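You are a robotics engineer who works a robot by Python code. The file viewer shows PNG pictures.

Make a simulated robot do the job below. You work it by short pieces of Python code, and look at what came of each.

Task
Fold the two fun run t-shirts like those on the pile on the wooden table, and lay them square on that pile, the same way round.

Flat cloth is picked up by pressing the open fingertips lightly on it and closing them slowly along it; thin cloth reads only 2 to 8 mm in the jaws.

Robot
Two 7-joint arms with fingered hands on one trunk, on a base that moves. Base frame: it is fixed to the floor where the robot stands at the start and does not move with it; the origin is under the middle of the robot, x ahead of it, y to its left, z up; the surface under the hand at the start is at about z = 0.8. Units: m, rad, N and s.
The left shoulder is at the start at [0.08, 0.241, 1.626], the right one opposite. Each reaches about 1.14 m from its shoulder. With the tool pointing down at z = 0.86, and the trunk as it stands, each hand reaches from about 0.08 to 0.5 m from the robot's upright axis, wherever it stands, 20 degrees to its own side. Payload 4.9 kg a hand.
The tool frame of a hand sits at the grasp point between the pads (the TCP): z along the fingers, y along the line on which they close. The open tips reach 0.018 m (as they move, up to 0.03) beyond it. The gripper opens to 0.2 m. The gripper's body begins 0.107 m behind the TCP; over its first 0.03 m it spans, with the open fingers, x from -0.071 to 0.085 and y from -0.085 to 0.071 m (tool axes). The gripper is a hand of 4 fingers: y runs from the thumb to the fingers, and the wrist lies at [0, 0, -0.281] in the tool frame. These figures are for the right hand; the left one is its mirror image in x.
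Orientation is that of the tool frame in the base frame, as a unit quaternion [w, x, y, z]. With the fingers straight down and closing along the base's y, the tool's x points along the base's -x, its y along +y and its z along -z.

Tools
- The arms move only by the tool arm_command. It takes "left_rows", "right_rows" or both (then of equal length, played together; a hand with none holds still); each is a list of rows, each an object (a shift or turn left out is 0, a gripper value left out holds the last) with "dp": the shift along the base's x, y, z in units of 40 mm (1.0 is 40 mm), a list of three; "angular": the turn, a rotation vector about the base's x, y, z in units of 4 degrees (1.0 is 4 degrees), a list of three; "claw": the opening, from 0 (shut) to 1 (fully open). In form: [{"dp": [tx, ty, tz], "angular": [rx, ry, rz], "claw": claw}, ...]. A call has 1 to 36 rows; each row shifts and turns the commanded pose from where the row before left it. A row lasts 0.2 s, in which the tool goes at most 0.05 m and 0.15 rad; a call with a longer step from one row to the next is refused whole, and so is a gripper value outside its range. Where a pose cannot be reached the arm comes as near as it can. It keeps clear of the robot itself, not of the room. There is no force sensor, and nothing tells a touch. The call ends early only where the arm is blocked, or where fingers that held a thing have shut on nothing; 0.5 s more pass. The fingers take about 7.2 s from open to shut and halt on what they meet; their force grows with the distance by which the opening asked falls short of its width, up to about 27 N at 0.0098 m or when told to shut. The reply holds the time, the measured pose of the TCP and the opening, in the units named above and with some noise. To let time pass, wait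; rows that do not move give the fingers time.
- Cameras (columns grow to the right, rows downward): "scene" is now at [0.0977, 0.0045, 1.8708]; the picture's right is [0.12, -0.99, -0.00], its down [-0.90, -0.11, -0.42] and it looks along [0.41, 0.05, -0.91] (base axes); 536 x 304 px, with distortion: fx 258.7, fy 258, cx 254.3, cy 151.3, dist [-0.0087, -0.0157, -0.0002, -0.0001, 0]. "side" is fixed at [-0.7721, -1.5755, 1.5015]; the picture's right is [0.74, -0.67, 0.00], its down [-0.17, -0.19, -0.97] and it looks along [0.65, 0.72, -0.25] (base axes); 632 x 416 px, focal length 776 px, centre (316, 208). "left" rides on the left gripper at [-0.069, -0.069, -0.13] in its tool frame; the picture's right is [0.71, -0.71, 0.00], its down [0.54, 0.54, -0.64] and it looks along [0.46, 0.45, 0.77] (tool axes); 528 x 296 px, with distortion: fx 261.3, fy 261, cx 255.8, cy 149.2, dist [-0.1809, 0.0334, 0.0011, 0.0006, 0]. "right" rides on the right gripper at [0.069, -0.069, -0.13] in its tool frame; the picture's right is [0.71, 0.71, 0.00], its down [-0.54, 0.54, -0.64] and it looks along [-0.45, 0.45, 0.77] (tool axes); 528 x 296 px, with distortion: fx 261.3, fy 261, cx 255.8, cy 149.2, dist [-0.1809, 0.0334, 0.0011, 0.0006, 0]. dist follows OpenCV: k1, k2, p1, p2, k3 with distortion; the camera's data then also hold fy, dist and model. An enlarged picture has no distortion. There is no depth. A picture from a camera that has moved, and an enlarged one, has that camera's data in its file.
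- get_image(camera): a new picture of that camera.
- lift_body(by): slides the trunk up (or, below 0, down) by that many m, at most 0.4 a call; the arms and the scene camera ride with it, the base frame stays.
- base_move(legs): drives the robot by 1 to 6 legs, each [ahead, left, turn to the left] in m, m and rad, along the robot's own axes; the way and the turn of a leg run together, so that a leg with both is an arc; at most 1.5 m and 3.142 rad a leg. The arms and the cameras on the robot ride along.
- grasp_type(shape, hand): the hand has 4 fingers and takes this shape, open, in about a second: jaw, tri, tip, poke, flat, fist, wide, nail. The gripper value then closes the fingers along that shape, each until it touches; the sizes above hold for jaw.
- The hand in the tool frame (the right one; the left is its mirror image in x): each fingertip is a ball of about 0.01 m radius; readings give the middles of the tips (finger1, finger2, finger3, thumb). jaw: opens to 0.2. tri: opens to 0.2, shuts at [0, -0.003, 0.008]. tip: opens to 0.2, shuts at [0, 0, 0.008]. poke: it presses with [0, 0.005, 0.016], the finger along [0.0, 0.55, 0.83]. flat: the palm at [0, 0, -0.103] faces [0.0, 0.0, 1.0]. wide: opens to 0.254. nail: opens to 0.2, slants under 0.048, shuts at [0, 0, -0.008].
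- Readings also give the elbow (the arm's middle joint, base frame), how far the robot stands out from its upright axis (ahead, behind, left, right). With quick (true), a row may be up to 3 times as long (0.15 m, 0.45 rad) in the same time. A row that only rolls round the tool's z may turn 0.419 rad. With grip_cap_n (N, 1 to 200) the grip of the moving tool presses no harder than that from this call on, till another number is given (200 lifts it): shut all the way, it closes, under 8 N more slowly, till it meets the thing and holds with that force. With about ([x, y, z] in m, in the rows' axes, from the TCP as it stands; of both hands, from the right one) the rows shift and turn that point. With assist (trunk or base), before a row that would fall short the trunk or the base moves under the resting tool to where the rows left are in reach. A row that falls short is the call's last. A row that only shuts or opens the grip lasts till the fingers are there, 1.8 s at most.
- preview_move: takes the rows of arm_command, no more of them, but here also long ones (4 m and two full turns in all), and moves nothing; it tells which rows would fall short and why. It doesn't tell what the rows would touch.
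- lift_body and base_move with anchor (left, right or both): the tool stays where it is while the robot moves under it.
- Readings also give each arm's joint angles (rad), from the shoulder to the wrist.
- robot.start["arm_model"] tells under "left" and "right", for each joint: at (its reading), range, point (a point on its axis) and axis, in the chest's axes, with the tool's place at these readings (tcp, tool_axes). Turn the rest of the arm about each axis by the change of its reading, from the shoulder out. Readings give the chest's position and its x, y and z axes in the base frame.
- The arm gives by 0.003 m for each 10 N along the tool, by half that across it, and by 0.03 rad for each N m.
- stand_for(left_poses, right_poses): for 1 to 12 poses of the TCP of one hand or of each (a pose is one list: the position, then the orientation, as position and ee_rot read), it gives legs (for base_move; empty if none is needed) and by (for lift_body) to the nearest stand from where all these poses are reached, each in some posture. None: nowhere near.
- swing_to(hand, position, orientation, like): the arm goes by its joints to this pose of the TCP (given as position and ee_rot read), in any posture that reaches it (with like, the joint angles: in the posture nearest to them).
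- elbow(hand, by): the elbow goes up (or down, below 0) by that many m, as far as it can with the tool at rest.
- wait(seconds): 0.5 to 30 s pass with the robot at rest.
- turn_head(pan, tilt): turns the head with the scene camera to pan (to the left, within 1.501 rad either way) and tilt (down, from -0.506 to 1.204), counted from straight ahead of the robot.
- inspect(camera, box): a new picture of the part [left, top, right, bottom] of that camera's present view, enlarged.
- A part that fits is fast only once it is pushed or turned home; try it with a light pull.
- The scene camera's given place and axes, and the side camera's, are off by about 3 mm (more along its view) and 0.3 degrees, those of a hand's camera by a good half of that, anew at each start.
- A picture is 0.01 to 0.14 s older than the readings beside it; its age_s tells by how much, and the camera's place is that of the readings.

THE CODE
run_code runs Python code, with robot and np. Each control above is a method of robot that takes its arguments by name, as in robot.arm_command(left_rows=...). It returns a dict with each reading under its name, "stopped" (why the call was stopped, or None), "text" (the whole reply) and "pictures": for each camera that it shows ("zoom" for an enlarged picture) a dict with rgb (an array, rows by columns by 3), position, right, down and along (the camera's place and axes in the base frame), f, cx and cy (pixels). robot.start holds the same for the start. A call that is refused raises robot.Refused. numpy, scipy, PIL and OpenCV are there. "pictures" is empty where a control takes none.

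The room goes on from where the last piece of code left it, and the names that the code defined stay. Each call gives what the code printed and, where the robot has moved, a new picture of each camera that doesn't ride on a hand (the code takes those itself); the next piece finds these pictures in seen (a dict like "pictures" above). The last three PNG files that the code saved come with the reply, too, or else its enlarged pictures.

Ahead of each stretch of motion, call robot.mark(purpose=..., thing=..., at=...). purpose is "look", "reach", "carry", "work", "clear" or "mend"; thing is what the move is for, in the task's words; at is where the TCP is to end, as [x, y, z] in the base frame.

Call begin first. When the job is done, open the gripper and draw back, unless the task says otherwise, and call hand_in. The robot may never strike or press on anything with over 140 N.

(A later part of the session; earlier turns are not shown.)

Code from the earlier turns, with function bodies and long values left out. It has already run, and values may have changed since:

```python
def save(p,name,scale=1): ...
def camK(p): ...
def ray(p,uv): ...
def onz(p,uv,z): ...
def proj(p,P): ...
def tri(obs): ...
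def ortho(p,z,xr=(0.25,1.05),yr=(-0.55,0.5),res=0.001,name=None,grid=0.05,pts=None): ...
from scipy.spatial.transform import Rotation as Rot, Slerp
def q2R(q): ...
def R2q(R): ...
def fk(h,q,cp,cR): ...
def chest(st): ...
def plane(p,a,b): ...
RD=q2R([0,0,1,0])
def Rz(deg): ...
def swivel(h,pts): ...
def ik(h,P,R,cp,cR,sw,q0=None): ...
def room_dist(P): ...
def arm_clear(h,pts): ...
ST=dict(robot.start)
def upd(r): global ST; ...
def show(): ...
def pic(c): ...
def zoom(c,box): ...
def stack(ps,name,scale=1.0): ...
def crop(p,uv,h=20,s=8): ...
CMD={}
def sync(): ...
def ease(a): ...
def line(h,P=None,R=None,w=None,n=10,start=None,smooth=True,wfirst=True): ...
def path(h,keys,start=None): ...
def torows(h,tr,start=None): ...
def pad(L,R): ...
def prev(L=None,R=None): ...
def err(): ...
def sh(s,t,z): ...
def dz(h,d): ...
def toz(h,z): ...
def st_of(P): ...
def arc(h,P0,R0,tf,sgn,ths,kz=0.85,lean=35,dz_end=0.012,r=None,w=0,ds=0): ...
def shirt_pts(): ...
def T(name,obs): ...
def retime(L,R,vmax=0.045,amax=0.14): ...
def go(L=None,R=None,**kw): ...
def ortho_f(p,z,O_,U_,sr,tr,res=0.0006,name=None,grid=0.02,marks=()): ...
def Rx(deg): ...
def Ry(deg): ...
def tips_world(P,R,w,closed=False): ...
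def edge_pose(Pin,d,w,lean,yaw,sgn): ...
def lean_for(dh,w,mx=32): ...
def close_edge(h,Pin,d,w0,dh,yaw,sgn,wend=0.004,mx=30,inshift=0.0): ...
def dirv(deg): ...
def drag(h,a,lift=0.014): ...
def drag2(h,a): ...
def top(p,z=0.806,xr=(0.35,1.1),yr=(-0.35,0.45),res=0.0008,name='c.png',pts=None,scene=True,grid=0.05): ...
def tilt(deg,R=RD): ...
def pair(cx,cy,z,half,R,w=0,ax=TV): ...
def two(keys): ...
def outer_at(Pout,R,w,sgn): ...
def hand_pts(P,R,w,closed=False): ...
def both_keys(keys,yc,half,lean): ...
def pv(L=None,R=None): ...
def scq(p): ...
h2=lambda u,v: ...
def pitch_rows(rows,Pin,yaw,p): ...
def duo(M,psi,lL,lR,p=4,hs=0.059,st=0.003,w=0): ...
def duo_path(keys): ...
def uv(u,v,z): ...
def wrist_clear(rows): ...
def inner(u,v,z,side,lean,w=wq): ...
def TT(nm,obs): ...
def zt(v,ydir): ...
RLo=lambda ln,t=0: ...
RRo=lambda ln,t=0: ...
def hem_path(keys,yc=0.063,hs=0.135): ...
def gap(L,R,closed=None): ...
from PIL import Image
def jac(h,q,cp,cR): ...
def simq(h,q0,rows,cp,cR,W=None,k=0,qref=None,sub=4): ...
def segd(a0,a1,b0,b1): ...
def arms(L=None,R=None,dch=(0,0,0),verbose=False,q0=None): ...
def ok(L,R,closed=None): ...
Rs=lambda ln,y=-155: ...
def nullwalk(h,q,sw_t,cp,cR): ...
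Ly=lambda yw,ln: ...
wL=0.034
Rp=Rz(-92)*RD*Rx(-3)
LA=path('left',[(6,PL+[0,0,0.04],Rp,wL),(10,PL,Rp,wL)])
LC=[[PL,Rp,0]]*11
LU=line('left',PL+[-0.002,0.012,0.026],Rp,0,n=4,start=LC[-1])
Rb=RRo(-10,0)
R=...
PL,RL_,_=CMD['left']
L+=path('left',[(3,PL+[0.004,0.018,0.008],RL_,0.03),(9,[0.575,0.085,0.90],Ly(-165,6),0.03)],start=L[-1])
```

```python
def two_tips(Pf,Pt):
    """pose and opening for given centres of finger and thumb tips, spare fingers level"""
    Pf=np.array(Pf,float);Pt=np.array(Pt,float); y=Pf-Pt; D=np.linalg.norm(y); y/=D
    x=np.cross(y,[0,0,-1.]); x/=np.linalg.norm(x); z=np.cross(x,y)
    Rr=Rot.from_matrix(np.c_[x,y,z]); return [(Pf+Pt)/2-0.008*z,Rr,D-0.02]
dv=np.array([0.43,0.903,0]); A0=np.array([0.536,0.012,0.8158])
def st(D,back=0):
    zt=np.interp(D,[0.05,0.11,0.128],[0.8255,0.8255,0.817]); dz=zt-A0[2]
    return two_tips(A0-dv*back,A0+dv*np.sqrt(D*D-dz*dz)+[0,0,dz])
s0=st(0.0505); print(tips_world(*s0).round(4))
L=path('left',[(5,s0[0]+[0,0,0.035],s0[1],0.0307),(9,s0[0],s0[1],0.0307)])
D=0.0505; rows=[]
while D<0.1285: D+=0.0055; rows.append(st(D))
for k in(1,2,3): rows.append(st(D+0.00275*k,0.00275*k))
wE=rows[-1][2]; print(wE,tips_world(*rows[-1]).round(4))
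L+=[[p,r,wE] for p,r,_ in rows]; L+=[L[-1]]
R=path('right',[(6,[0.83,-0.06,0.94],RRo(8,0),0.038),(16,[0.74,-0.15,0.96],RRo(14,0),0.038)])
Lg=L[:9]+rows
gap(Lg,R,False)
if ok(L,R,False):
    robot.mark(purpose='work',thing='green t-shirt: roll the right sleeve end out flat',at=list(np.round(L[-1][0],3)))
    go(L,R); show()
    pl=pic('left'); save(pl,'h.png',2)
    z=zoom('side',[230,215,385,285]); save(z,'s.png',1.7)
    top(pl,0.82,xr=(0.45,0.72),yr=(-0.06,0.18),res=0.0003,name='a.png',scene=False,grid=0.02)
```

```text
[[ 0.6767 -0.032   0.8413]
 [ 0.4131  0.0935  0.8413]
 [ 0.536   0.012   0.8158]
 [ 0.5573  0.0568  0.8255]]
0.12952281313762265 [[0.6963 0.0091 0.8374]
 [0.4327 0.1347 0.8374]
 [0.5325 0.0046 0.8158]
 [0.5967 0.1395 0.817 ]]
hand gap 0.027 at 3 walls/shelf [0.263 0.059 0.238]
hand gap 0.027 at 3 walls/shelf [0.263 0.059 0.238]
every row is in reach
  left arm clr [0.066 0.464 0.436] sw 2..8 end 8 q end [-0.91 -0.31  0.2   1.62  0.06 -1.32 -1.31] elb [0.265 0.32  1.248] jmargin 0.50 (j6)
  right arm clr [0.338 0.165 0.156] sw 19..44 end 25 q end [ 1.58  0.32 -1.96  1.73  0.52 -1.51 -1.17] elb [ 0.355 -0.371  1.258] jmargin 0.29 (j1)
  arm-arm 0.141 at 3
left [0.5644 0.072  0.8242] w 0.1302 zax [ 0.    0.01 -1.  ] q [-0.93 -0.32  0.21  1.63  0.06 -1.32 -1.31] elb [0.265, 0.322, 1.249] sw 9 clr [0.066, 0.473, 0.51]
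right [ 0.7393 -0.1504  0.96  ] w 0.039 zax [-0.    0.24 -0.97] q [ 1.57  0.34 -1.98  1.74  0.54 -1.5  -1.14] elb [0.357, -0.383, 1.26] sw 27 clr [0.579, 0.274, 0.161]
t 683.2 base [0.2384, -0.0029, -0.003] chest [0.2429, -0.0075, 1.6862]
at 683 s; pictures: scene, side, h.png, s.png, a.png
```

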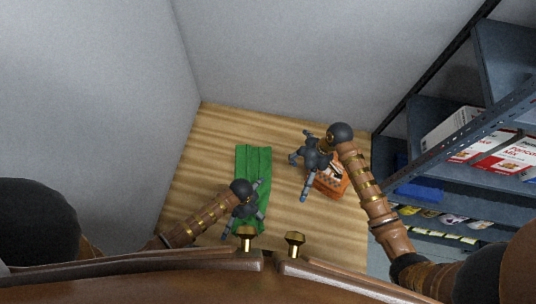

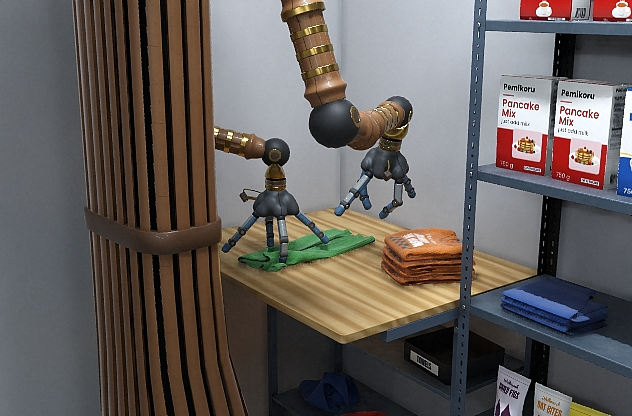

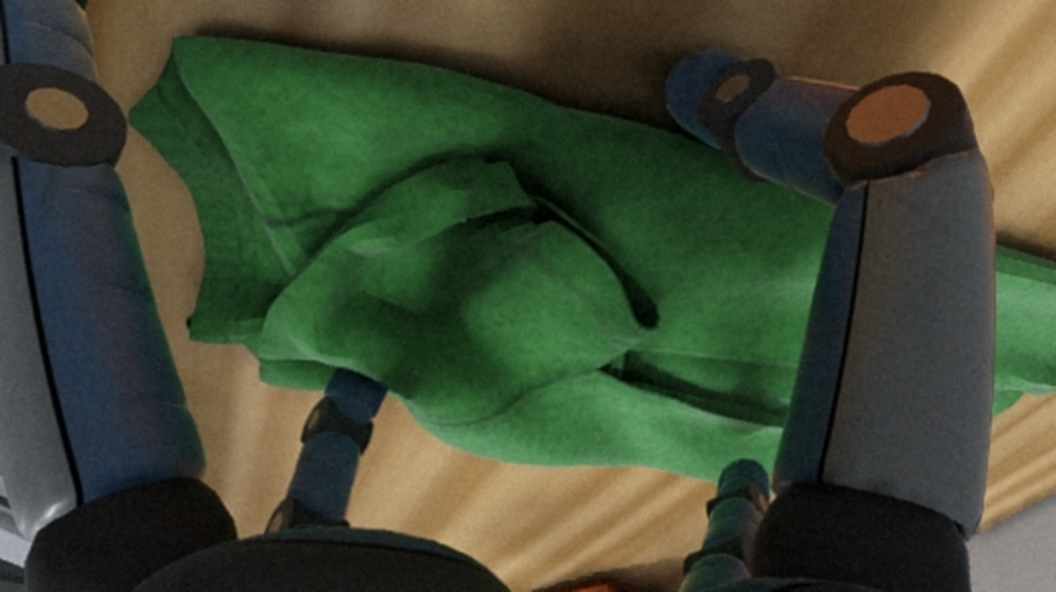

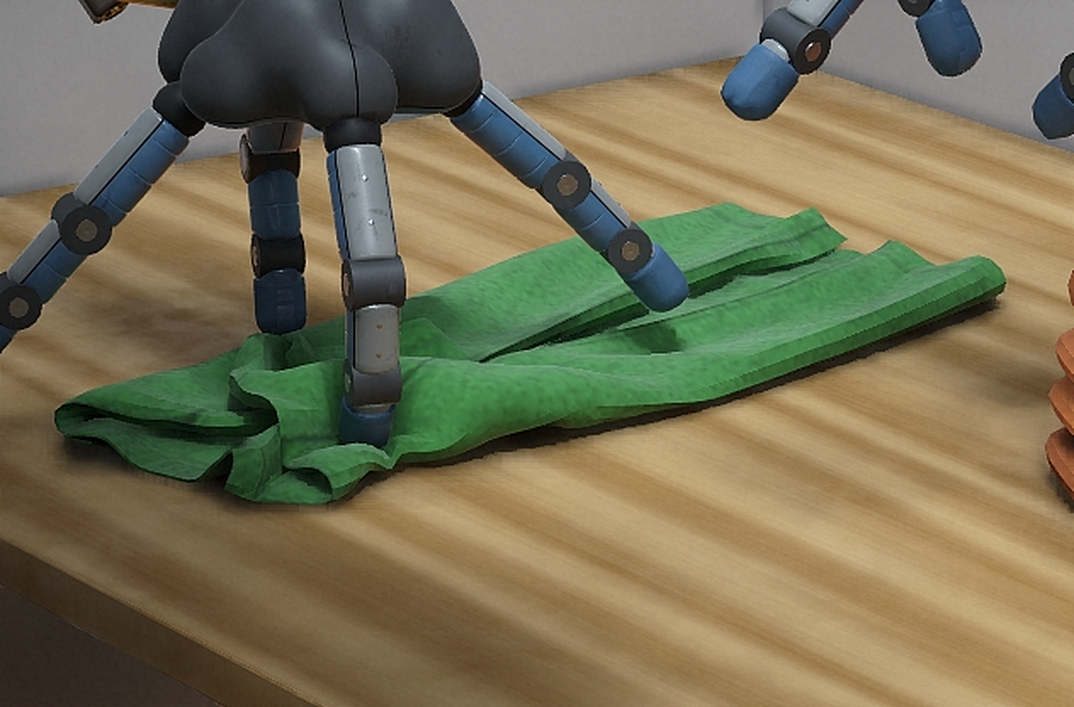

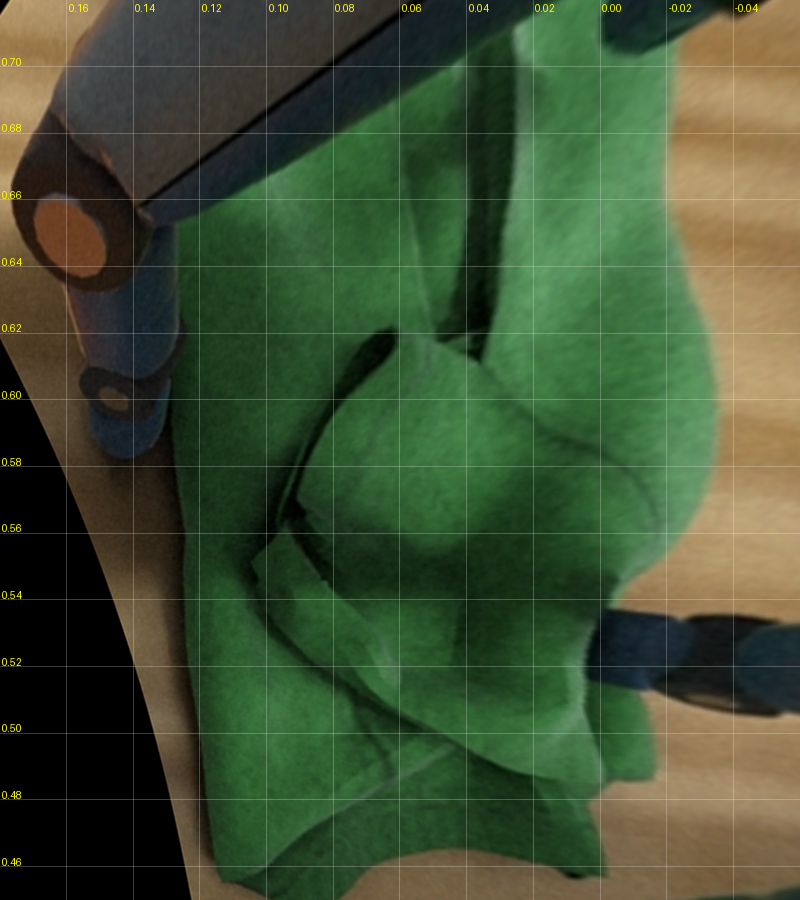

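```python
L=path('left',[(4,CMD['left'][0]+[0,0,0.045],None,0.13),(12,[0.56,0.175,0.905],RLo(4,0),0.038)])
for r_ in L[2:]: r_[2]=0.038
if ok(L,None,False):
    robot.mark(purpose='clear',thing='green t-shirt: lift off toward the left shoulder',at=[0.56,0.175,0.905])
    go(L,None); show()
    pl=pic('left'); pr=pic('right'); stack([pl,pr],'h.png',1.3)
    z=zoom('side',[230,215,385,285]); save(z,'s.png',1.7)
    top(zoom('scene',[200,125,300,245]),0.812,xr=(0.42,0.92),yr=(-0.1,0.22),res=0.0005,name='c.png',grid=0.02)
```

```text
hand gap 0.132 at 3 walls/shelf [0.177 0.168 0.238]
every row is in reach
  left arm clr [0.028 0.469 0.508] sw 8..19 end 19 q end [-0.75 -0.5   0.31  1.93  0.21 -1.42 -1.12] elb [0.194 0.368 1.275] jmargin 0.57 (j6)
  right arm clr [0.579 0.269 0.161] sw 26..26 end 26 q end [ 1.55  0.33 -1.95  1.73  0.53 -1.5  -1.15] elb [ 0.358 -0.377  1.259] jmargin 0.32 (j1)
  arm-arm 0.189 at 0
at 683 s; pictures: scene, side
```

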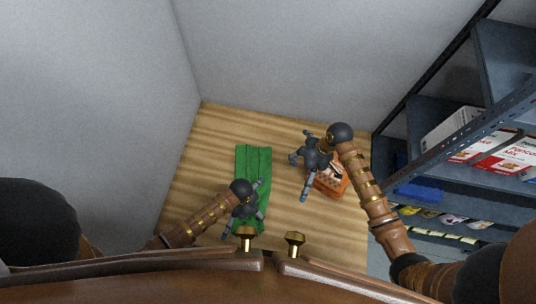

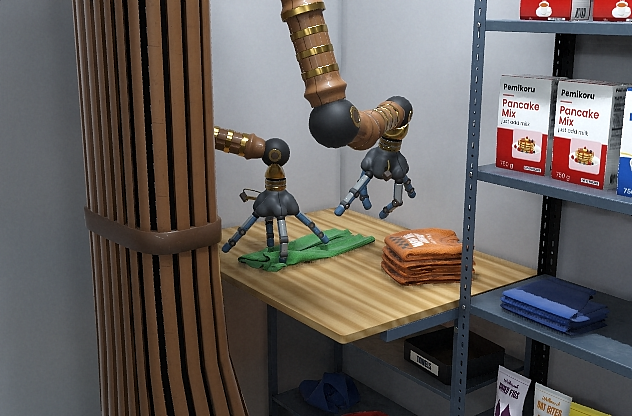

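```python
L=path('left',[(4,CMD['left'][0]+[0,0,0.045],None,0.13),(10,[0.60,0.15,0.93],RLo(0,0),0.038)])
for r_ in L[2:]: r_[2]=0.038
if ok(L,None,False):
    qq=dict(arms.Q)
    # anchored base step = the same as the hands moving left under a still base
    cp,cR=chest(ST)
    for h,c in(('left',L[-1]),('right',CMD['right'])):
        rows=line(h,c[0]+[0,0.057,0],n=4,start=c); Q=simq(h,qq[h],rows,cp,cR); p=fk(h,Q[-1],cp+[0,-0.057,0],cR)[0]; print(h,Q[-1].round(2),p[3].round(3),round(swivel(h,p)),arm_clear(h,p))
    robot.mark(purpose='clear',thing='green t-shirt: lift off and take the stand for the half fold',at=[0.60,0.15,0.93])
    go(L,None)
    r=upd(robot.base_move(legs=[[0,-0.057,0]],anchor='both')); sync(); CMD['left'][2]=0.038; CMD['right'][2]=0.038; show()
    pl=pic('left'); pr=pic('right'); stack([pl,pr],'h.png',1.3)
    z=zoom('side',[230,215,385,285]); save(z,'s.png',1.7)
    top(zoom('scene',[185,120,295,245]),0.812,xr=(0.42,0.92),yr=(-0.1,0.22),res=0.0005,name='c.png',grid=0.02)
```

```text
hand gap 0.132 at 3 walls/shelf [0.206 0.168 0.238]
every row is in reach
  left arm clr [0.055 0.44  0.508] sw 8..13 end 13 q end [-0.77 -0.39  0.31  1.93  0.12 -1.56 -1.09] elb [0.232 0.337 1.257] jmargin 0.45 (j6)
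  right arm clr [0.579 0.269 0.161] sw 26..26 end 26 q end [ 1.55  0.33 -1.95  1.73  0.53 -1.5  -1.15] elb [ 0.358 -0.377  1.259] jmargin 0.32 (j1)
  arm-arm 0.189 at 0
left [-0.75 -0.44  0.4   1.94  0.16 -1.54 -1.19] [0.215 0.295 1.265] 19 [0.099, 0.44, 0.582]
right [ 1.47  0.25 -1.91  1.71  0.45 -1.52 -1.11] [ 0.365 -0.394  1.25 ] 20 [0.579, 0.269, 0.153]
left [0.5994 0.1513 0.9303] w 0.0368 zax [-0.   -0.01 -1.  ] q [-0.75 -0.45  0.4   1.96  0.18 -1.54 -1.2 ] elb [0.214, 0.299, 1.267] sw 19 clr [0.093, 0.445, 0.587]
right [ 0.7391 -0.1491  0.9605] w 0.039 zax [-0.    0.24 -0.97] q [ 1.5   0.25 -1.96  1.73  0.45 -1.52 -1.1 ] elb [0.363, -0.398, 1.249] sw 20 clr [0.576, 0.275, 0.156]
t 687.9 base [0.2387, -0.062, -0.001] chest [0.2428, -0.063, 1.6858]
at 688 s; pictures: scene, side, h.png, s.png, c.png
```

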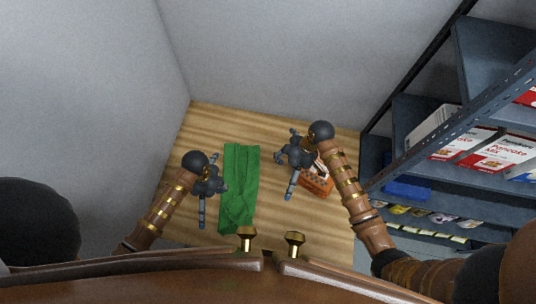

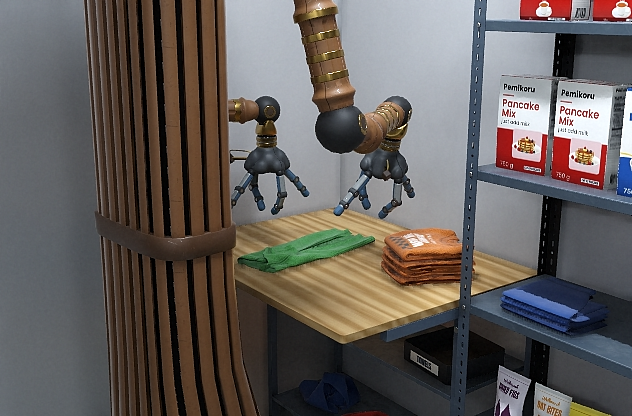

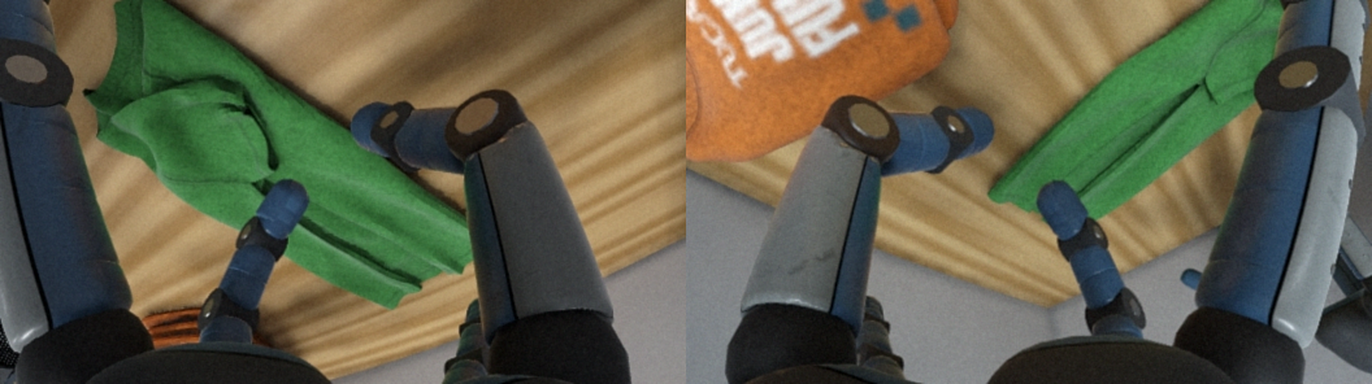

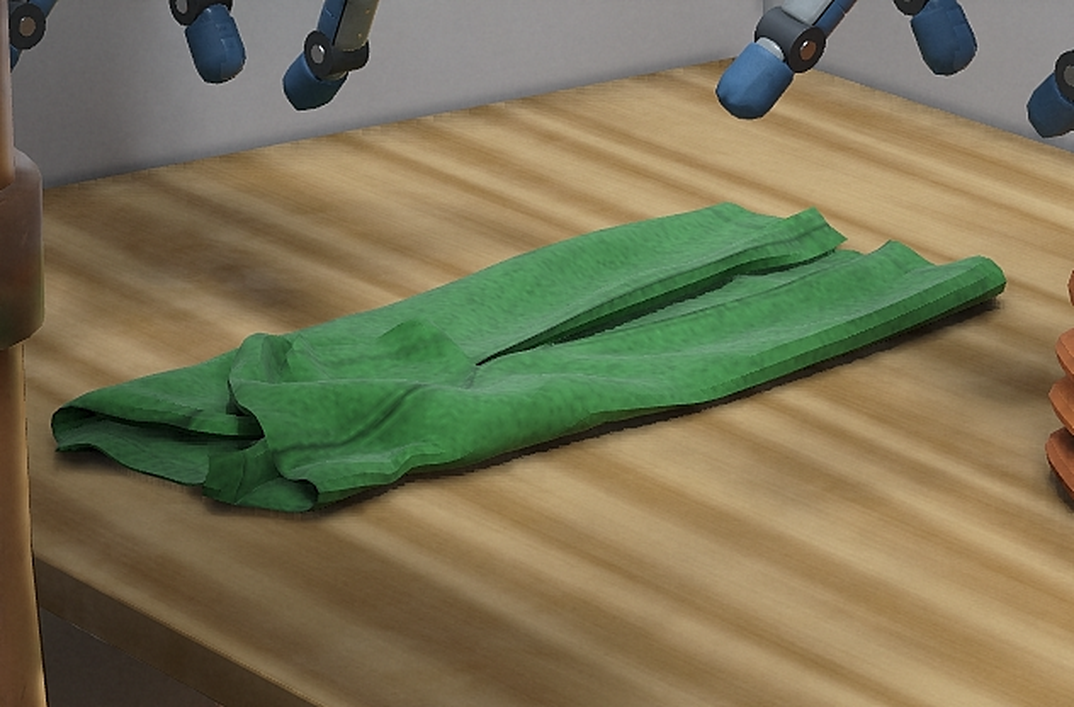

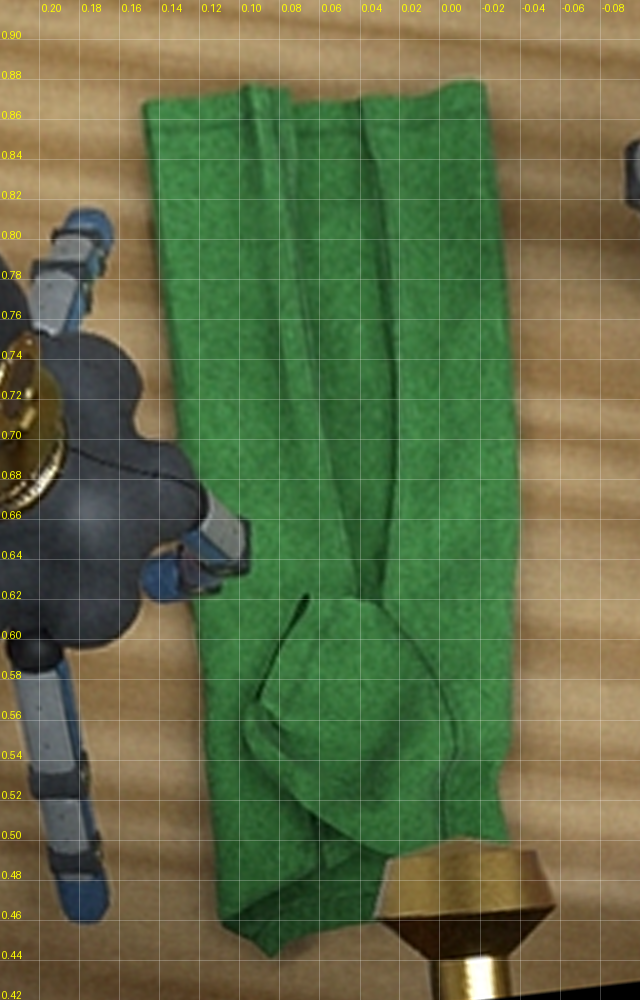

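```python
zl=zoom('left',[50,0,250,170]); save(zl,'h.png',2)
top(pl,0.812,xr=(0.42,0.66),yr=(-0.08,0.16),res=0.0003,name='a.png',scene=False,grid=0.02)
z=zoom('side',[232,243,302,280]); save(z,'s.png',1.7)
```

```text
at 688 s; pictures: h.png, a.png, s.png
```

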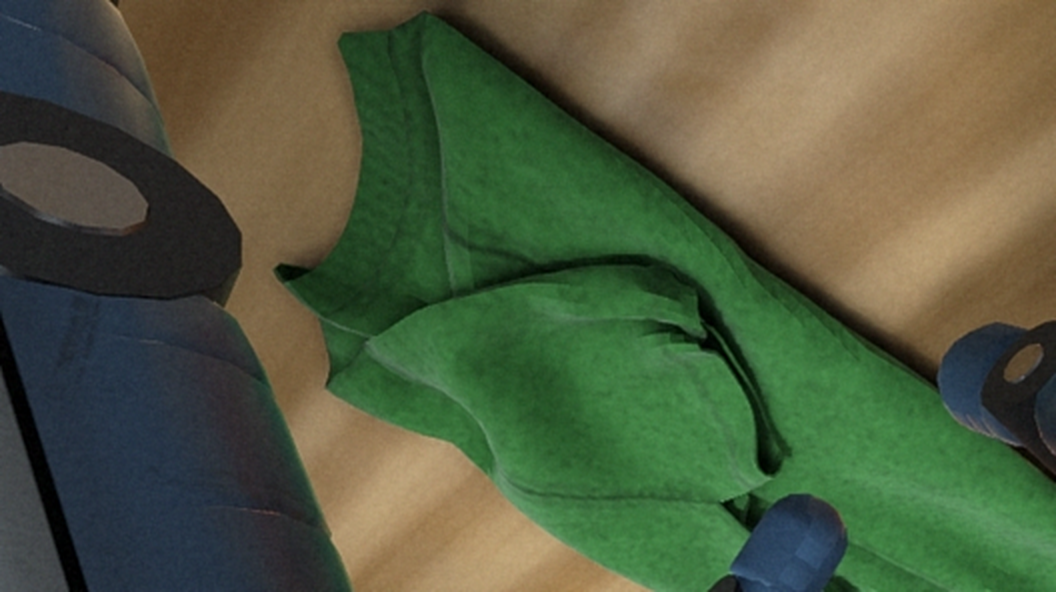

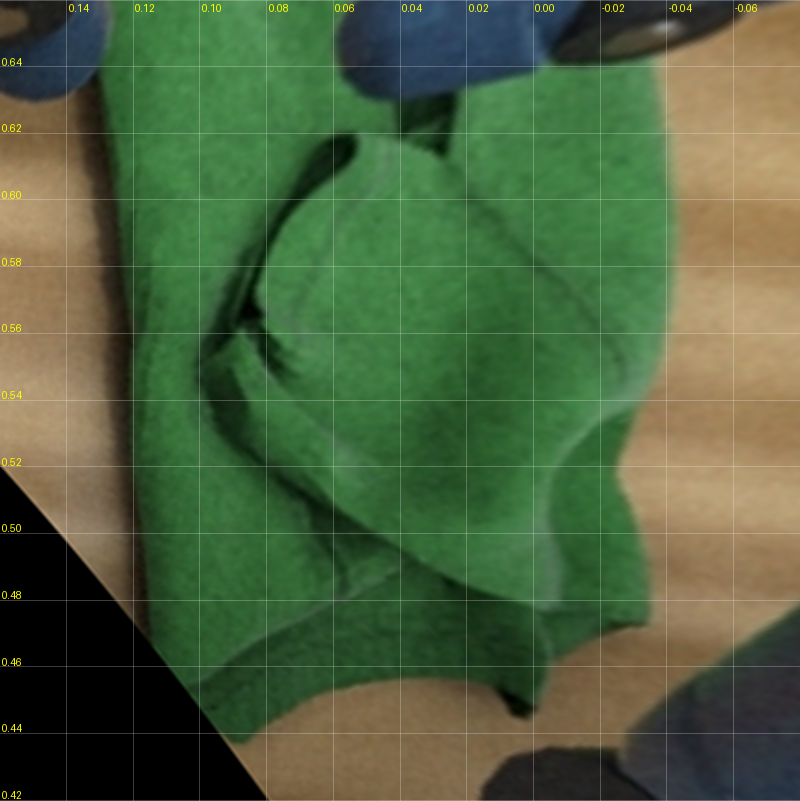

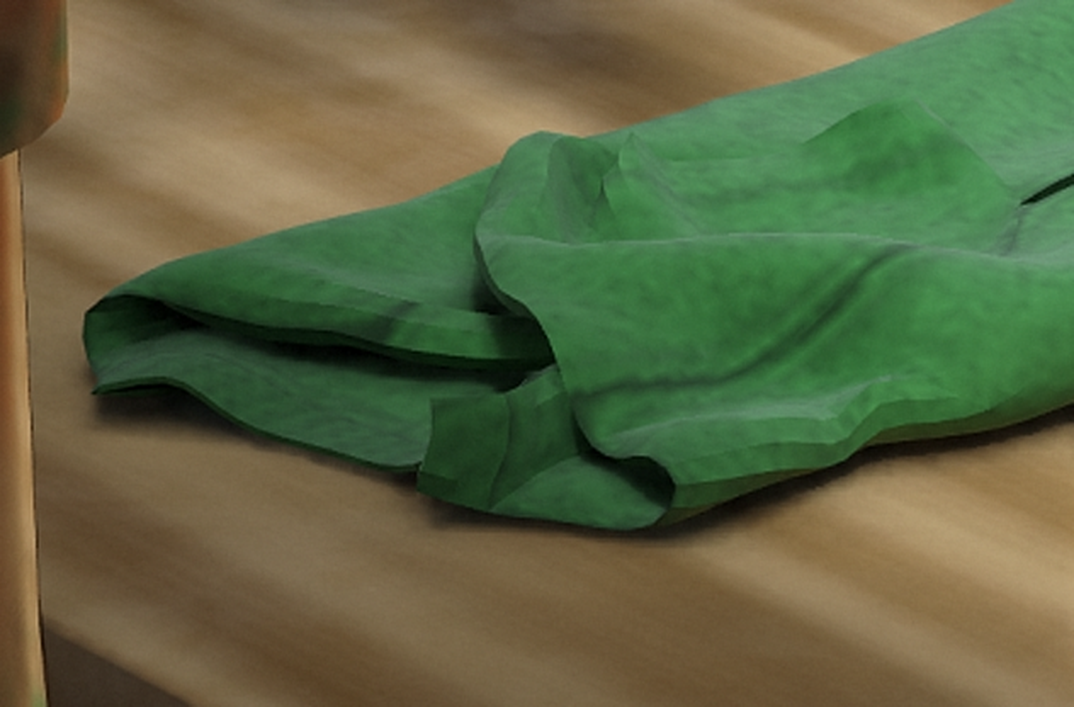

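```python
psi=4; e1=dirv(psi) if False else np.array([np.cos(np.radians(psi)),np.sin(np.radians(psi)),0]); e2=np.array([-e1[1],e1[0],0])
w0=0.038; dh=0.005
PiL=np.array([0.490,0.084,0.8155]); PiR=np.array([0.503,-0.018,0.8155])
PL,RL_=edge_pose(PiL,e2,w0,lean_for(dh,w0),psi-180,-1); PR,RR_=edge_pose(PiR,-e2,w0,lean_for(dh,w0),psi,-1)
print(tips_world(PL,RL_,w0).round(4)); print(tips_world(PR,RR_,w0).round(4))
LA=path('left',[(8,PL+[0.01,0.004,0.05],RL_,w0),(13,PL,RL_,w0)])
RA=path('right',[(5,[0.60,-0.11,0.935],RRo(12,0),w0),(10,PR+[0.0,-0.006,0.035],RR_,w0),(14,PR,RR_,w0)])
RB=line('right',PR+[-0.005,-0.025,0],RR_,w0,n=5,start=RA[-1])
ok(LA,RA+RB,False)
cp,cR=chest(ST)
for sl,sr in((8,8),(0,0),(10,0)):
    q0={'left':nullwalk('left',ST['left_joint angles'],sl,cp,cR),'right':nullwalk('right',ST['right_joint angles'],sr,cp,cR)}
    print(sl,sr,[ (q0[h].round(2),fk(h,q0[h],cp,cR)[0][3].round(3)) for h in q0]); arms(LA,RA+RB,q0=q0)
```

```text
[[0.6335 0.1248 0.8339]
 [0.3422 0.1044 0.8339]
 [0.49   0.084  0.8155]
 [0.486  0.1416 0.8105]]
[[ 0.3595 -0.0588  0.8339]
 [ 0.6508 -0.0384  0.8339]
 [ 0.503  -0.018   0.8155]
 [ 0.507  -0.0756  0.8105]]
hand gap 0.036 at 13 walls/shelf [0.205 0.18  0.241]
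every row is in reach
  left arm clr [0.073 0.444 0.584] sw 18..20 end 18 q end [-0.69 -0.57  0.17  1.77  0.17 -1.16 -1.01] elb [0.162 0.318 1.287] jmargin 0.47 (j6)
  right arm clr [0.454 0.281 0.156] sw 18..30 end 21 q end [ 1.59  0.39 -2.73  1.64  0.21 -1.2  -0.53] elb [ 0.33  -0.44   1.259] jmargin -0.17 (j3)
  arm-arm 0.066 at 13
8 8 [(array([-0.4 , -0.4 ,  0.2 ,  1.95,  0.08, -1.56, -1.36]), array([0.193, 0.241, 1.258])), (array([ 1.87,  0.12, -2.18,  1.73,  0.33, -1.58, -1.24]), array([ 0.34 , -0.342,  1.24 ]))]
  left arm clr [0.144 0.444 0.584] sw 5..8 end 5 q end [-0.36 -0.55  0.05  1.77  0.11 -1.18 -1.21] elb [0.132 0.253 1.283] jmargin 0.45 (j6)
  right arm clr [0.454 0.281 0.177] sw 10..22 end 15 q end [ 1.78  0.37 -2.84  1.64  0.17 -1.22 -0.62] elb [ 0.302 -0.426  1.255] jmargin -0.27 (j3)
  arm-arm 0.066 at 13
0 0 [(array([-0.12, -0.39,  0.02,  1.95,  0.01, -1.56, -1.48]), array([0.186, 0.196, 1.256])), (array([ 2.83,  0.06, -3.05,  1.73,  0.25, -1.61, -1.34]), array([ 0.33 , -0.302,  1.238]))]
  left arm clr [0.194 0.444 0.584] sw -6..0 end -6 q end [-0.09 -0.55 -0.06  1.77  0.06 -1.2  -1.38] elb [0.118 0.196 1.283] jmargin 0.45 (j6)
  right arm clr [0.454 0.281 0.193] sw -10..1 end -10 q end [ 2.67  0.35 -3.37  1.64 -0.   -1.24 -0.97] elb [ 0.208 -0.347  1.253] jmargin -0.96 (j1)
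  arm-arm 0.066 at 13
10 0 [(array([-0.47, -0.41,  0.24,  1.95,  0.1 , -1.55, -1.33]), array([0.196, 0.253, 1.259])), (array([ 2.83,  0.06, -3.05,  1.73,  0.25, -1.61, -1.34]), array([ 0.33 , -0.302,  1.238]))]
  left arm clr [0.129 0.444 0.584] sw 8..11 end 8 q end [-0.43 -0.55  0.07  1.77  0.12 -1.18 -1.17] elb [0.137 0.267 1.283] jmargin 0.46 (j6)
  right arm clr [0.454 0.281 0.193] sw -10..1 end -10 q end [ 2.67  0.35 -3.37  1.64 -0.   -1.24 -0.97] elb [ 0.208 -0.347  1.253] jmargin -0.96 (j1)
  arm-arm 0.066 at 13
at 688 s; pictures: scene, side
```

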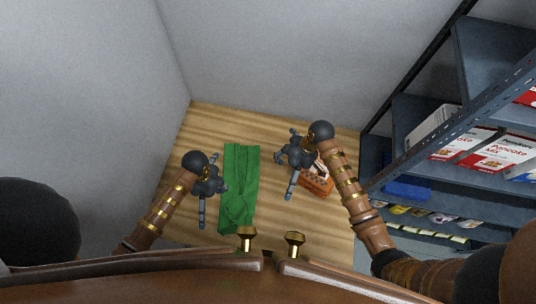

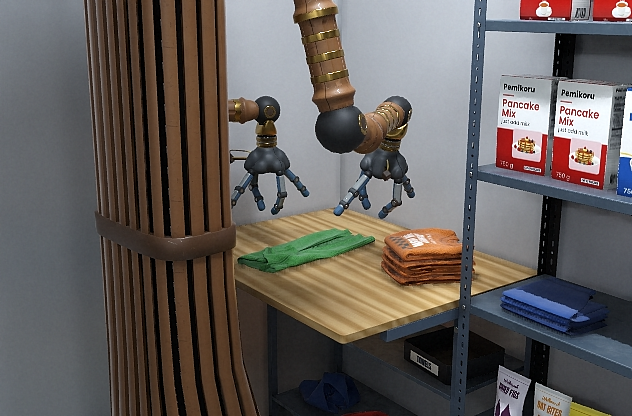

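```python
cp,cR=chest(ST)
def solveq(h,P,Rr,qg,cp,cR,sw=None):
    q=np.array(qg,float)
    for i in range(60):
        J,t,TA=jac(h,q,cp,cR); e=np.r_[P-t,(Rr*Rot.from_matrix(TA).inv()).as_rotvec()]
        dq=J.T@np.linalg.solve(J@J.T+1e-4*np.eye(6),e); q=q+dq*min(1,0.2/max(np.abs(dq).max(),1e-9))
    return nullwalk(h,q,sw,cp,cR) if sw is not None else q
HR=np.array([0.53,-0.075,0.905]); 
qR=solveq('right',HR,RR_,[-0.5,-0.4,0,1.8,0,-1.3,-1.0],cp,cR,sw=2); print(qR.round(2))
qa=np.array(ST['right_joint angles'])
for a in np.linspace(0,1,9):
    q=qa+(qR-qa)*a; p,t,TA=fk('right',q,cp,cR); print(t.round(3),TA[:,2].round(2),p[3].round(3),arm_clear('right',p))
def halfL(Pm,keys):
    Lk=[];Rk=[]
    for n,s,z,p,hs,ln in keys:
        M=np.array([Pm[0],Pm[1],0])+e1*s+[0,0,z]
        Lk.append((n,M+e2*hs+e1*0.002,Rz(psi)*Ry(p)*Rz(-180)*RD*Rx(-ln),0)); Rk.append((n,M-e2*hs-e1*0.002,Rz(psi)*Ry(p)*RD*Rx(-ln),0))
    return Lk,Rk
Lk,Rk=halfL([0.493,0.03],[(4,0.012,0.875,0,0.064,17),(9,0.085,0.945,0,0.065,20),(14,0.175,0.972,0,0.065,20),(19,0.255,0.94,5,0.065,20),(23,0.30,0.885,12,0.065,20)])
LF=path('left',Lk,start=LA[-1]); RF=path('right',Rk,start=RA[-1])
RA2=line('right',PR,RR_,w0,n=13,start=[HR,RR_,w0])
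arms(LA+LF,RA2+RF,q0={'right':qR})
arms(LA+LF,RA2+RF,q0={'right':qR,'left':nullwalk('left',ST['left_joint angles'],6,cp,cR)})
```

```text
[-0.8  -0.35  0.03  1.86  0.08 -1.45 -0.87]
[ 0.735 -0.147  0.963] [ 0.    0.24 -0.97] [ 0.361 -0.396  1.25 ] [0.576, 0.275, 0.156]
[ 0.763 -0.075  0.999] [ 0.07  0.29 -0.95] [ 0.38  -0.356  1.245] [0.519, 0.27, 0.192]
[ 0.76  -0.008  1.023] [ 0.09  0.35 -0.93] [ 0.379 -0.318  1.242] [0.468, 0.285, 0.233]
[0.731 0.045 1.03 ] [ 0.08  0.39 -0.92] [ 0.361 -0.287  1.24 ] [0.428, 0.315, 0.273]
[0.684 0.076 1.021] [ 0.05  0.4  -0.92] [ 0.33  -0.271  1.239] [0.404, 0.355, 0.309]
[0.629 0.079 0.997] [ 0.01  0.37 -0.93] [ 0.294 -0.274  1.239] [0.397, 0.399, 0.324]
[0.577 0.053 0.964] [-0.02  0.31 -0.95] [ 0.262 -0.296  1.241] [0.409, 0.441, 0.324]
[ 0.539 -0.001  0.93 ] [-0.03  0.21 -0.98] [ 0.241 -0.335  1.245] [0.438, 0.473, 0.324]
[ 0.53  -0.075  0.905] [-0.01  0.09 -1.  ] [ 0.239 -0.385  1.252] [0.479, 0.486, 0.316]
  left arm clr [0.062 0.209 0.583] sw -16..29 end -16 q end [-0.59  0.25  0.88  1.22  0.11 -1.65 -1.72] elb [0.449 0.13  1.259] jmargin 0.33 (j6)
  right arm clr [0.454 0.163 0.249] sw -8..4 end -8 q end [-0.57  0.33  0.34  1.02  0.28 -1.48 -1.39] elb [ 0.479 -0.216  1.277] jmargin 0.46 (j6)
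  arm-arm 0.066 at 12
  left arm clr [0.139 0.209 0.584] sw -6..12 end -6 q end [-0.24  0.19  0.39  1.22  0.26 -1.63 -1.62] elb [0.441 0.166 1.254] jmargin 0.34 (j6)
  right arm clr [0.454 0.163 0.249] sw -8..4 end -8 q end [-0.57  0.33  0.34  1.02  0.28 -1.48 -1.39] elb [ 0.479 -0.216  1.277] jmargin 0.46 (j6)
  arm-arm 0.066 at 12
at 688 s; pictures: none, as the robot has not moved
```

```python
if ok(LA,RA+RB,False):
    robot.mark(purpose='mend',thing='green t-shirt: draw the right shoulder out flat',at=list(np.round(RB[-1][0],3)))
    go(LA,RA+[RA[-1]]+RB); show()
    pl=pic('left'); pr=pic('right'); stack([pl,pr],'h.png',1.3)
    z=zoom('side',[230,215,385,285]); save(z,'s.png',1.7)
    top(zoom('scene',[185,120,295,245]),0.812,xr=(0.42,0.92),yr=(-0.1,0.22),res=0.0005,name='c.png',grid=0.02)
```

```text
hand gap 0.036 at 13 walls/shelf [0.205 0.18  0.241]
every row is in reach
  left arm clr [0.073 0.444 0.584] sw 18..20 end 18 q end [-0.69 -0.57  0.17  1.77  0.17 -1.16 -1.01] elb [0.162 0.318 1.287] jmargin 0.47 (j6)
  right arm clr [0.454 0.281 0.156] sw 18..30 end 21 q end [ 1.59  0.39 -2.73  1.64  0.21 -1.2  -0.53] elb [ 0.33  -0.44   1.259] jmargin -0.17 (j3)
  arm-arm 0.066 at 13
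left [0.4878 0.1137 0.8217] w 0.0371 zax [ 0.01 -0.09 -1.  ] q [-0.69 -0.58  0.16  1.77  0.17 -1.15 -1.01] elb [0.161, 0.317, 1.29] sw 18 clr [0.079, 0.558, 0.596]
right [ 0.4999 -0.0722  0.8219] w 0.0387 zax [-0.01  0.09 -1.  ] q [ 1.12  0.51 -2.56  1.65  0.31 -1.14 -0.26] elb [0.421, -0.464, 1.279] sw 40 clr [0.478, 0.521, 0.192]
t 692.4 base [0.2387, -0.0621, -0.001] chest [0.2415, -0.0624, 1.686]
at 692 s; pictures: scene, side, h.png, s.png, c.png
```

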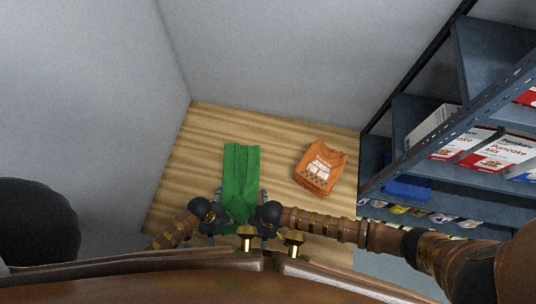

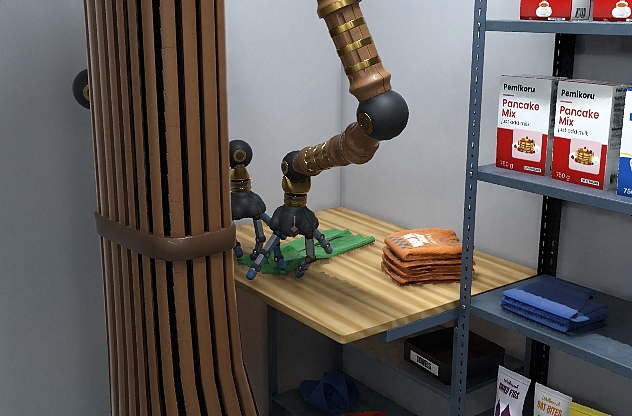

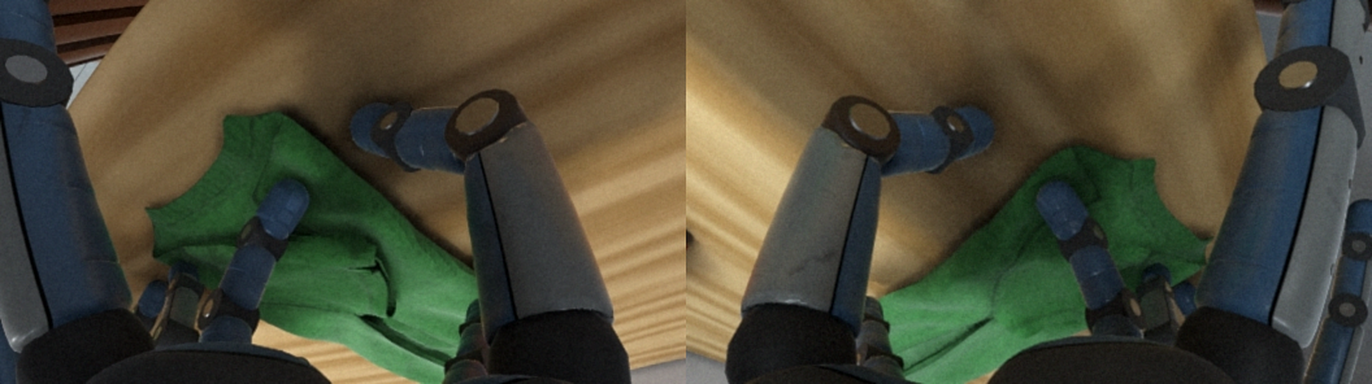

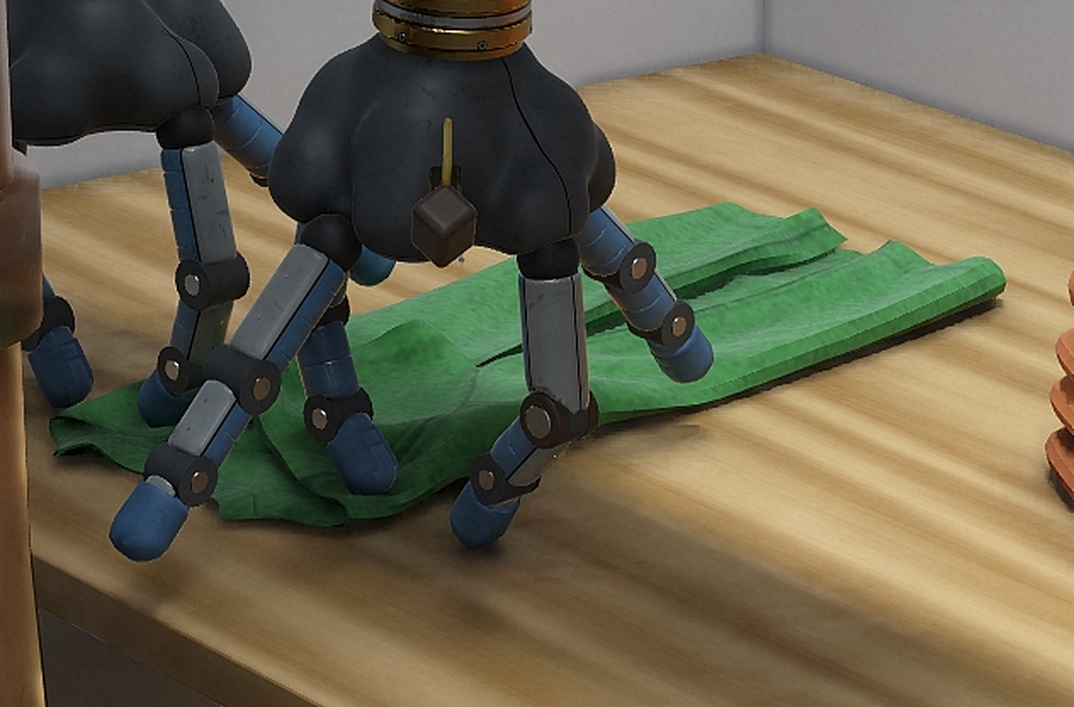

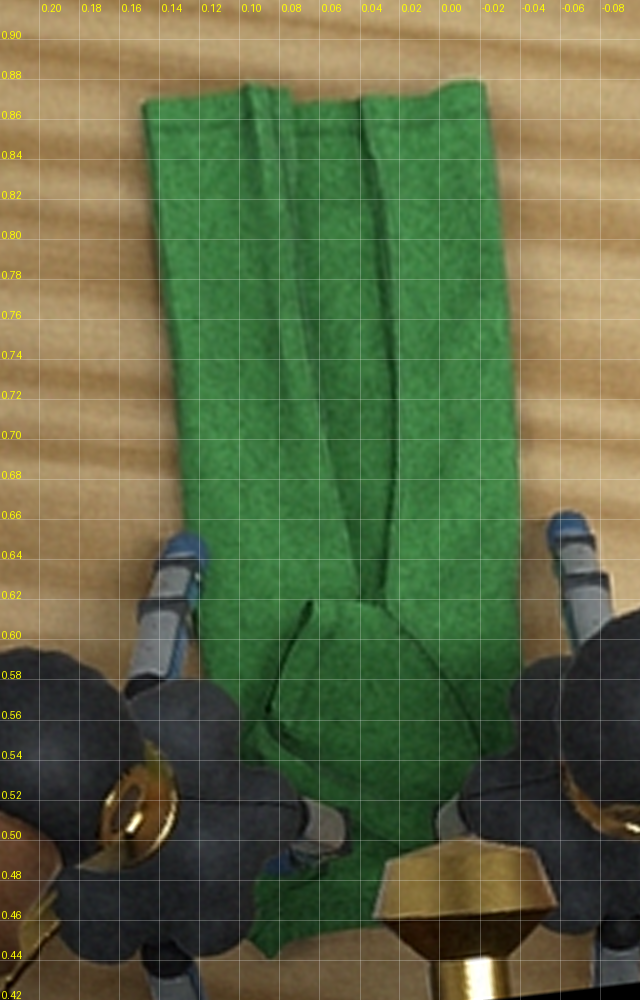

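```python
a=top(pr,0.808,xr=(0.42,0.62),yr=(-0.10,0.08),res=0.0003,name='a.png',scene=False,grid=0.01)
b=top(pl,0.808,xr=(0.42,0.62),yr=(-0.02,0.16),res=0.0003,name='b.png',scene=False,grid=0.01)
A=Image.open('b.png');B=Image.open('a.png'); C=Image.new('RGB',(A.width+B.width,A.height)); C.paste(A,(0,0)); C.paste(B,(A.width,0)); C.save('a.png')
import os; os.remove('b.png')
Lk,Rk=halfL([0.492,0.03],[(4,0.012,0.875,0,0.064,17),(9,0.085,0.945,0,0.065,20),(14,0.175,0.972,0,0.065,20),(19,0.255,0.94,5,0.065,20),(23,0.30,0.885,12,0.065,20)])
LF=path('left',Lk); RF=path('right',Rk)
print(ok(LF,RF,True))
cp,cR=chest(ST); Q=simq('right',ST['right_joint angles'],RF,cp,cR)
for q in Q[::3]: p=fk('right',q,cp,cR)[0]; print(q.round(2),p[3].round(3),round(swivel('right',p)),arm_clear('right',p))
```

```text
hand gap 0.050 at 3 walls/shelf [0.188 0.162 0.351]
every row is in reach
  left arm clr [0.062 0.21  0.584] sw -16..29 end -16 q end [-0.58  0.25  0.87  1.22  0.12 -1.64 -1.72] elb [0.448 0.131 1.26 ] jmargin 0.33 (j6)
  right arm clr [0.458 0.164 0.076] sw 40..57 end 57 q end [ 0.35  0.65 -1.52  1.02  1.16 -1.11 -0.97] elb [ 0.585 -0.357  1.333] jmargin 0.02 (j3)
  arm-arm 0.084 at 2
True
[ 1.13  0.51 -2.55  1.65  0.33 -1.12 -0.28] [ 0.418 -0.464  1.281] 40 [0.48, 0.516, 0.191]
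[ 1.17  0.58 -2.55  1.78  0.42 -1.01 -0.31] [ 0.421 -0.491  1.294] 44 [0.496, 0.505, 0.184]
[ 1.15  0.61 -2.45  1.86  0.51 -1.07 -0.37] [ 0.433 -0.502  1.303] 47 [0.499, 0.467, 0.166]
[ 1.1   0.62 -2.29  1.87  0.61 -1.12 -0.46] [ 0.45  -0.499  1.307] 48 [0.497, 0.413, 0.142]
[ 1.01  0.6  -2.11  1.81  0.69 -1.18 -0.54] [ 0.47  -0.483  1.307] 48 [0.488, 0.359, 0.121]
[ 0.87  0.59 -1.92  1.67  0.79 -1.2  -0.64] [ 0.497 -0.458  1.308] 49 [0.479, 0.299, 0.101]
[ 0.68  0.6  -1.74  1.46  0.91 -1.17 -0.75] [ 0.532 -0.426  1.314] 51 [0.47, 0.24, 0.085]
[ 0.4   0.64 -1.55  1.08  1.13 -1.12 -0.93] [ 0.579 -0.368  1.33 ] 56 [0.459, 0.172, 0.08]
at 692 s; pictures: scene, side, a.png
```

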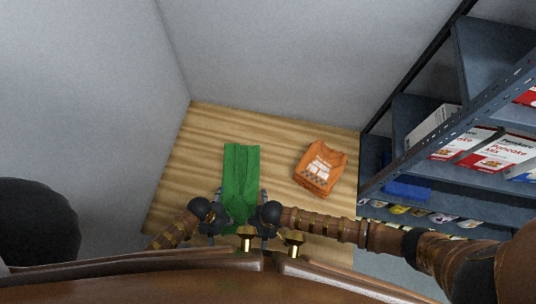

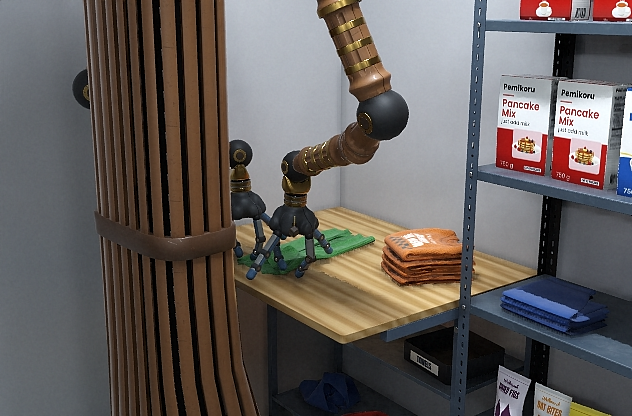

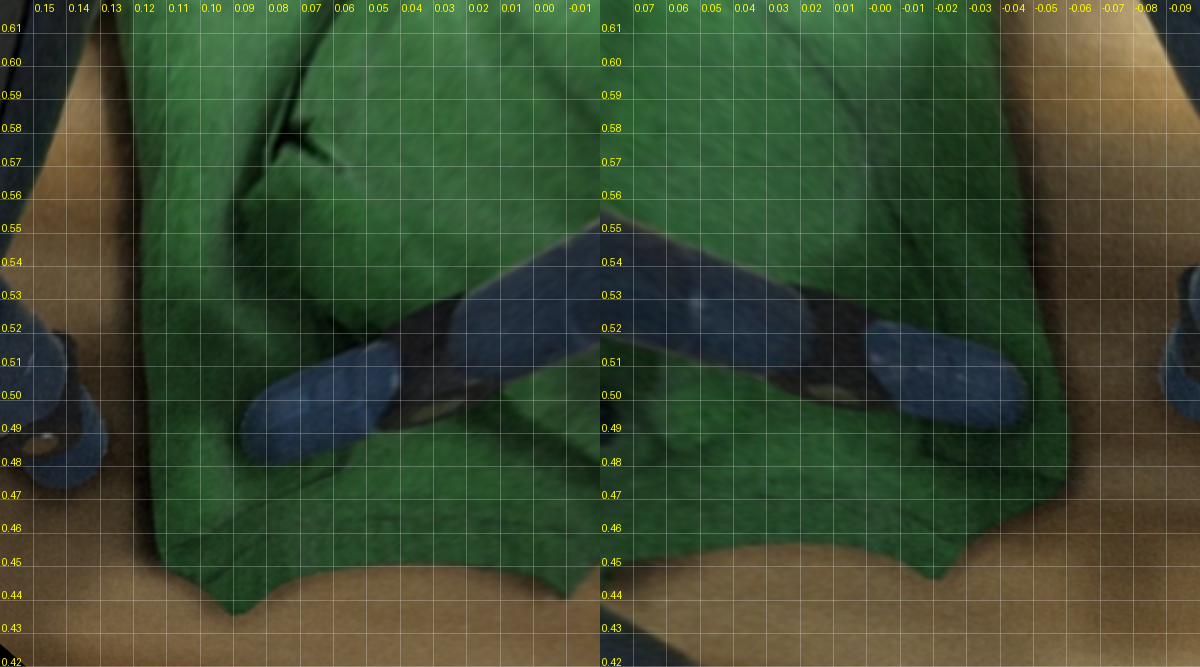

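```python
PiL=np.array([0.486,0.079,0.8152]); PiR=np.array([0.495,-0.024,0.8152])
PL,RL_=edge_pose(PiL,e2,w0,lean_for(dh,w0),psi-180,-1); PR,RR_=edge_pose(PiR,-e2,w0,lean_for(dh,w0),psi,-1)
LA=path('left',[(2,CMD['left'][0]+[-0.001,-0.001,0.010],RL_,w0),(4,PL+[0,0,0.010],RL_,w0),(7,PL,RL_,w0)])
RA=path('right',[(2,CMD['right'][0]+[0,0.001,0.016],RR_,w0),(4,PR+[0,0,0.018],RR_,w0),(7,PR,RR_,w0)])
LC=close_edge('left',PiL,e2,w0,dh,psi-180,-1); RC=close_edge('right',PiR,-e2,w0,dh,psi,-1)
Pm=(LC[-1][0]+RC[-1][0])/2; print(Pm,np.linalg.norm(LC[-1][0]-RC[-1][0]))
Lk,Rk=halfL(Pm,[(5,0.006,0.868,0,0.063,17)])
LU=path('left',Lk,start=LC[-1]); RU=path('right',Rk,start=RC[-1])
L=LA+[LA[-1]]+LC+[LC[-1]]*2+LU; R=RA+[RA[-1]]+RC+[RC[-1]]*2+RU
gap(LA,RA,False)
if ok(LA+LC+LU,RA+RC+RU,True):
    robot.mark(purpose='reach',thing='green t-shirt: both shoulders',at=list(np.round(PL,3)))
    go(L,R); show(); print(ST['left_fingertips'],ST['right_fingertips'])
    pl=pic('left'); pr=pic('right'); stack([pl,pr],'h.png',1.3)
    z=zoom('side',[230,205,385,285]); save(z,'s.png',1.7)
```

```text
[0.4905     0.0275     0.82052446] 0.13019597693864374
hand gap 0.036 at 6 walls/shelf [0.244 0.415 0.367]
hand gap 0.033 at 10 walls/shelf [0.244 0.446 0.367]
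every row is in reach
  left arm clr [0.062 0.553 0.589] sw 17..28 end 28 q end [-0.7  -0.63  0.24  1.88  0.43 -1.12 -1.14] elb [0.145 0.338 1.301] jmargin 0.52 (j2)
  right arm clr [0.46  0.512 0.186] sw 37..44 end 44 q end [ 1.17  0.58 -2.57  1.77  0.41 -0.99 -0.3 ] elb [ 0.42  -0.491  1.294] jmargin -0.00 (j3)
  arm-arm 0.060 at 10
left [0.4944 0.0913 0.8683] w 0.0 zax [ 0.02 -0.29 -0.96] q [-0.7  -0.65  0.24  1.88  0.43 -1.11 -1.14] elb [0.146, 0.339, 1.305] sw 29 clr [0.059, 0.558, 0.629]
right [ 0.4989 -0.0345  0.8683] w 0.0 zax [-0.02  0.29 -0.96] q [ 1.09  0.6  -2.56  1.77  0.4  -0.98 -0.22] elb [0.442, -0.494, 1.298] sw 47 clr [0.497, 0.516, 0.168]
t 697.8 base [0.2387, -0.0621, -0.001] chest [0.2418, -0.0626, 1.6861]
[[-0.1151, -0.0006, 0.0054], [0.0007, 0.0086, 0.0119], [0.1146, 0.0005, 0.0073], [0.0006, -0.0097, 0.0094]] [[0.1341, -0.0005, -0.0045], [0.0009, 0.0098, 0.0096], [-0.1359, 0.0001, -0.0038], [-0.0003, -0.0058, 0.0083]]
at 698 s; pictures: scene, side, h.png, s.png
```

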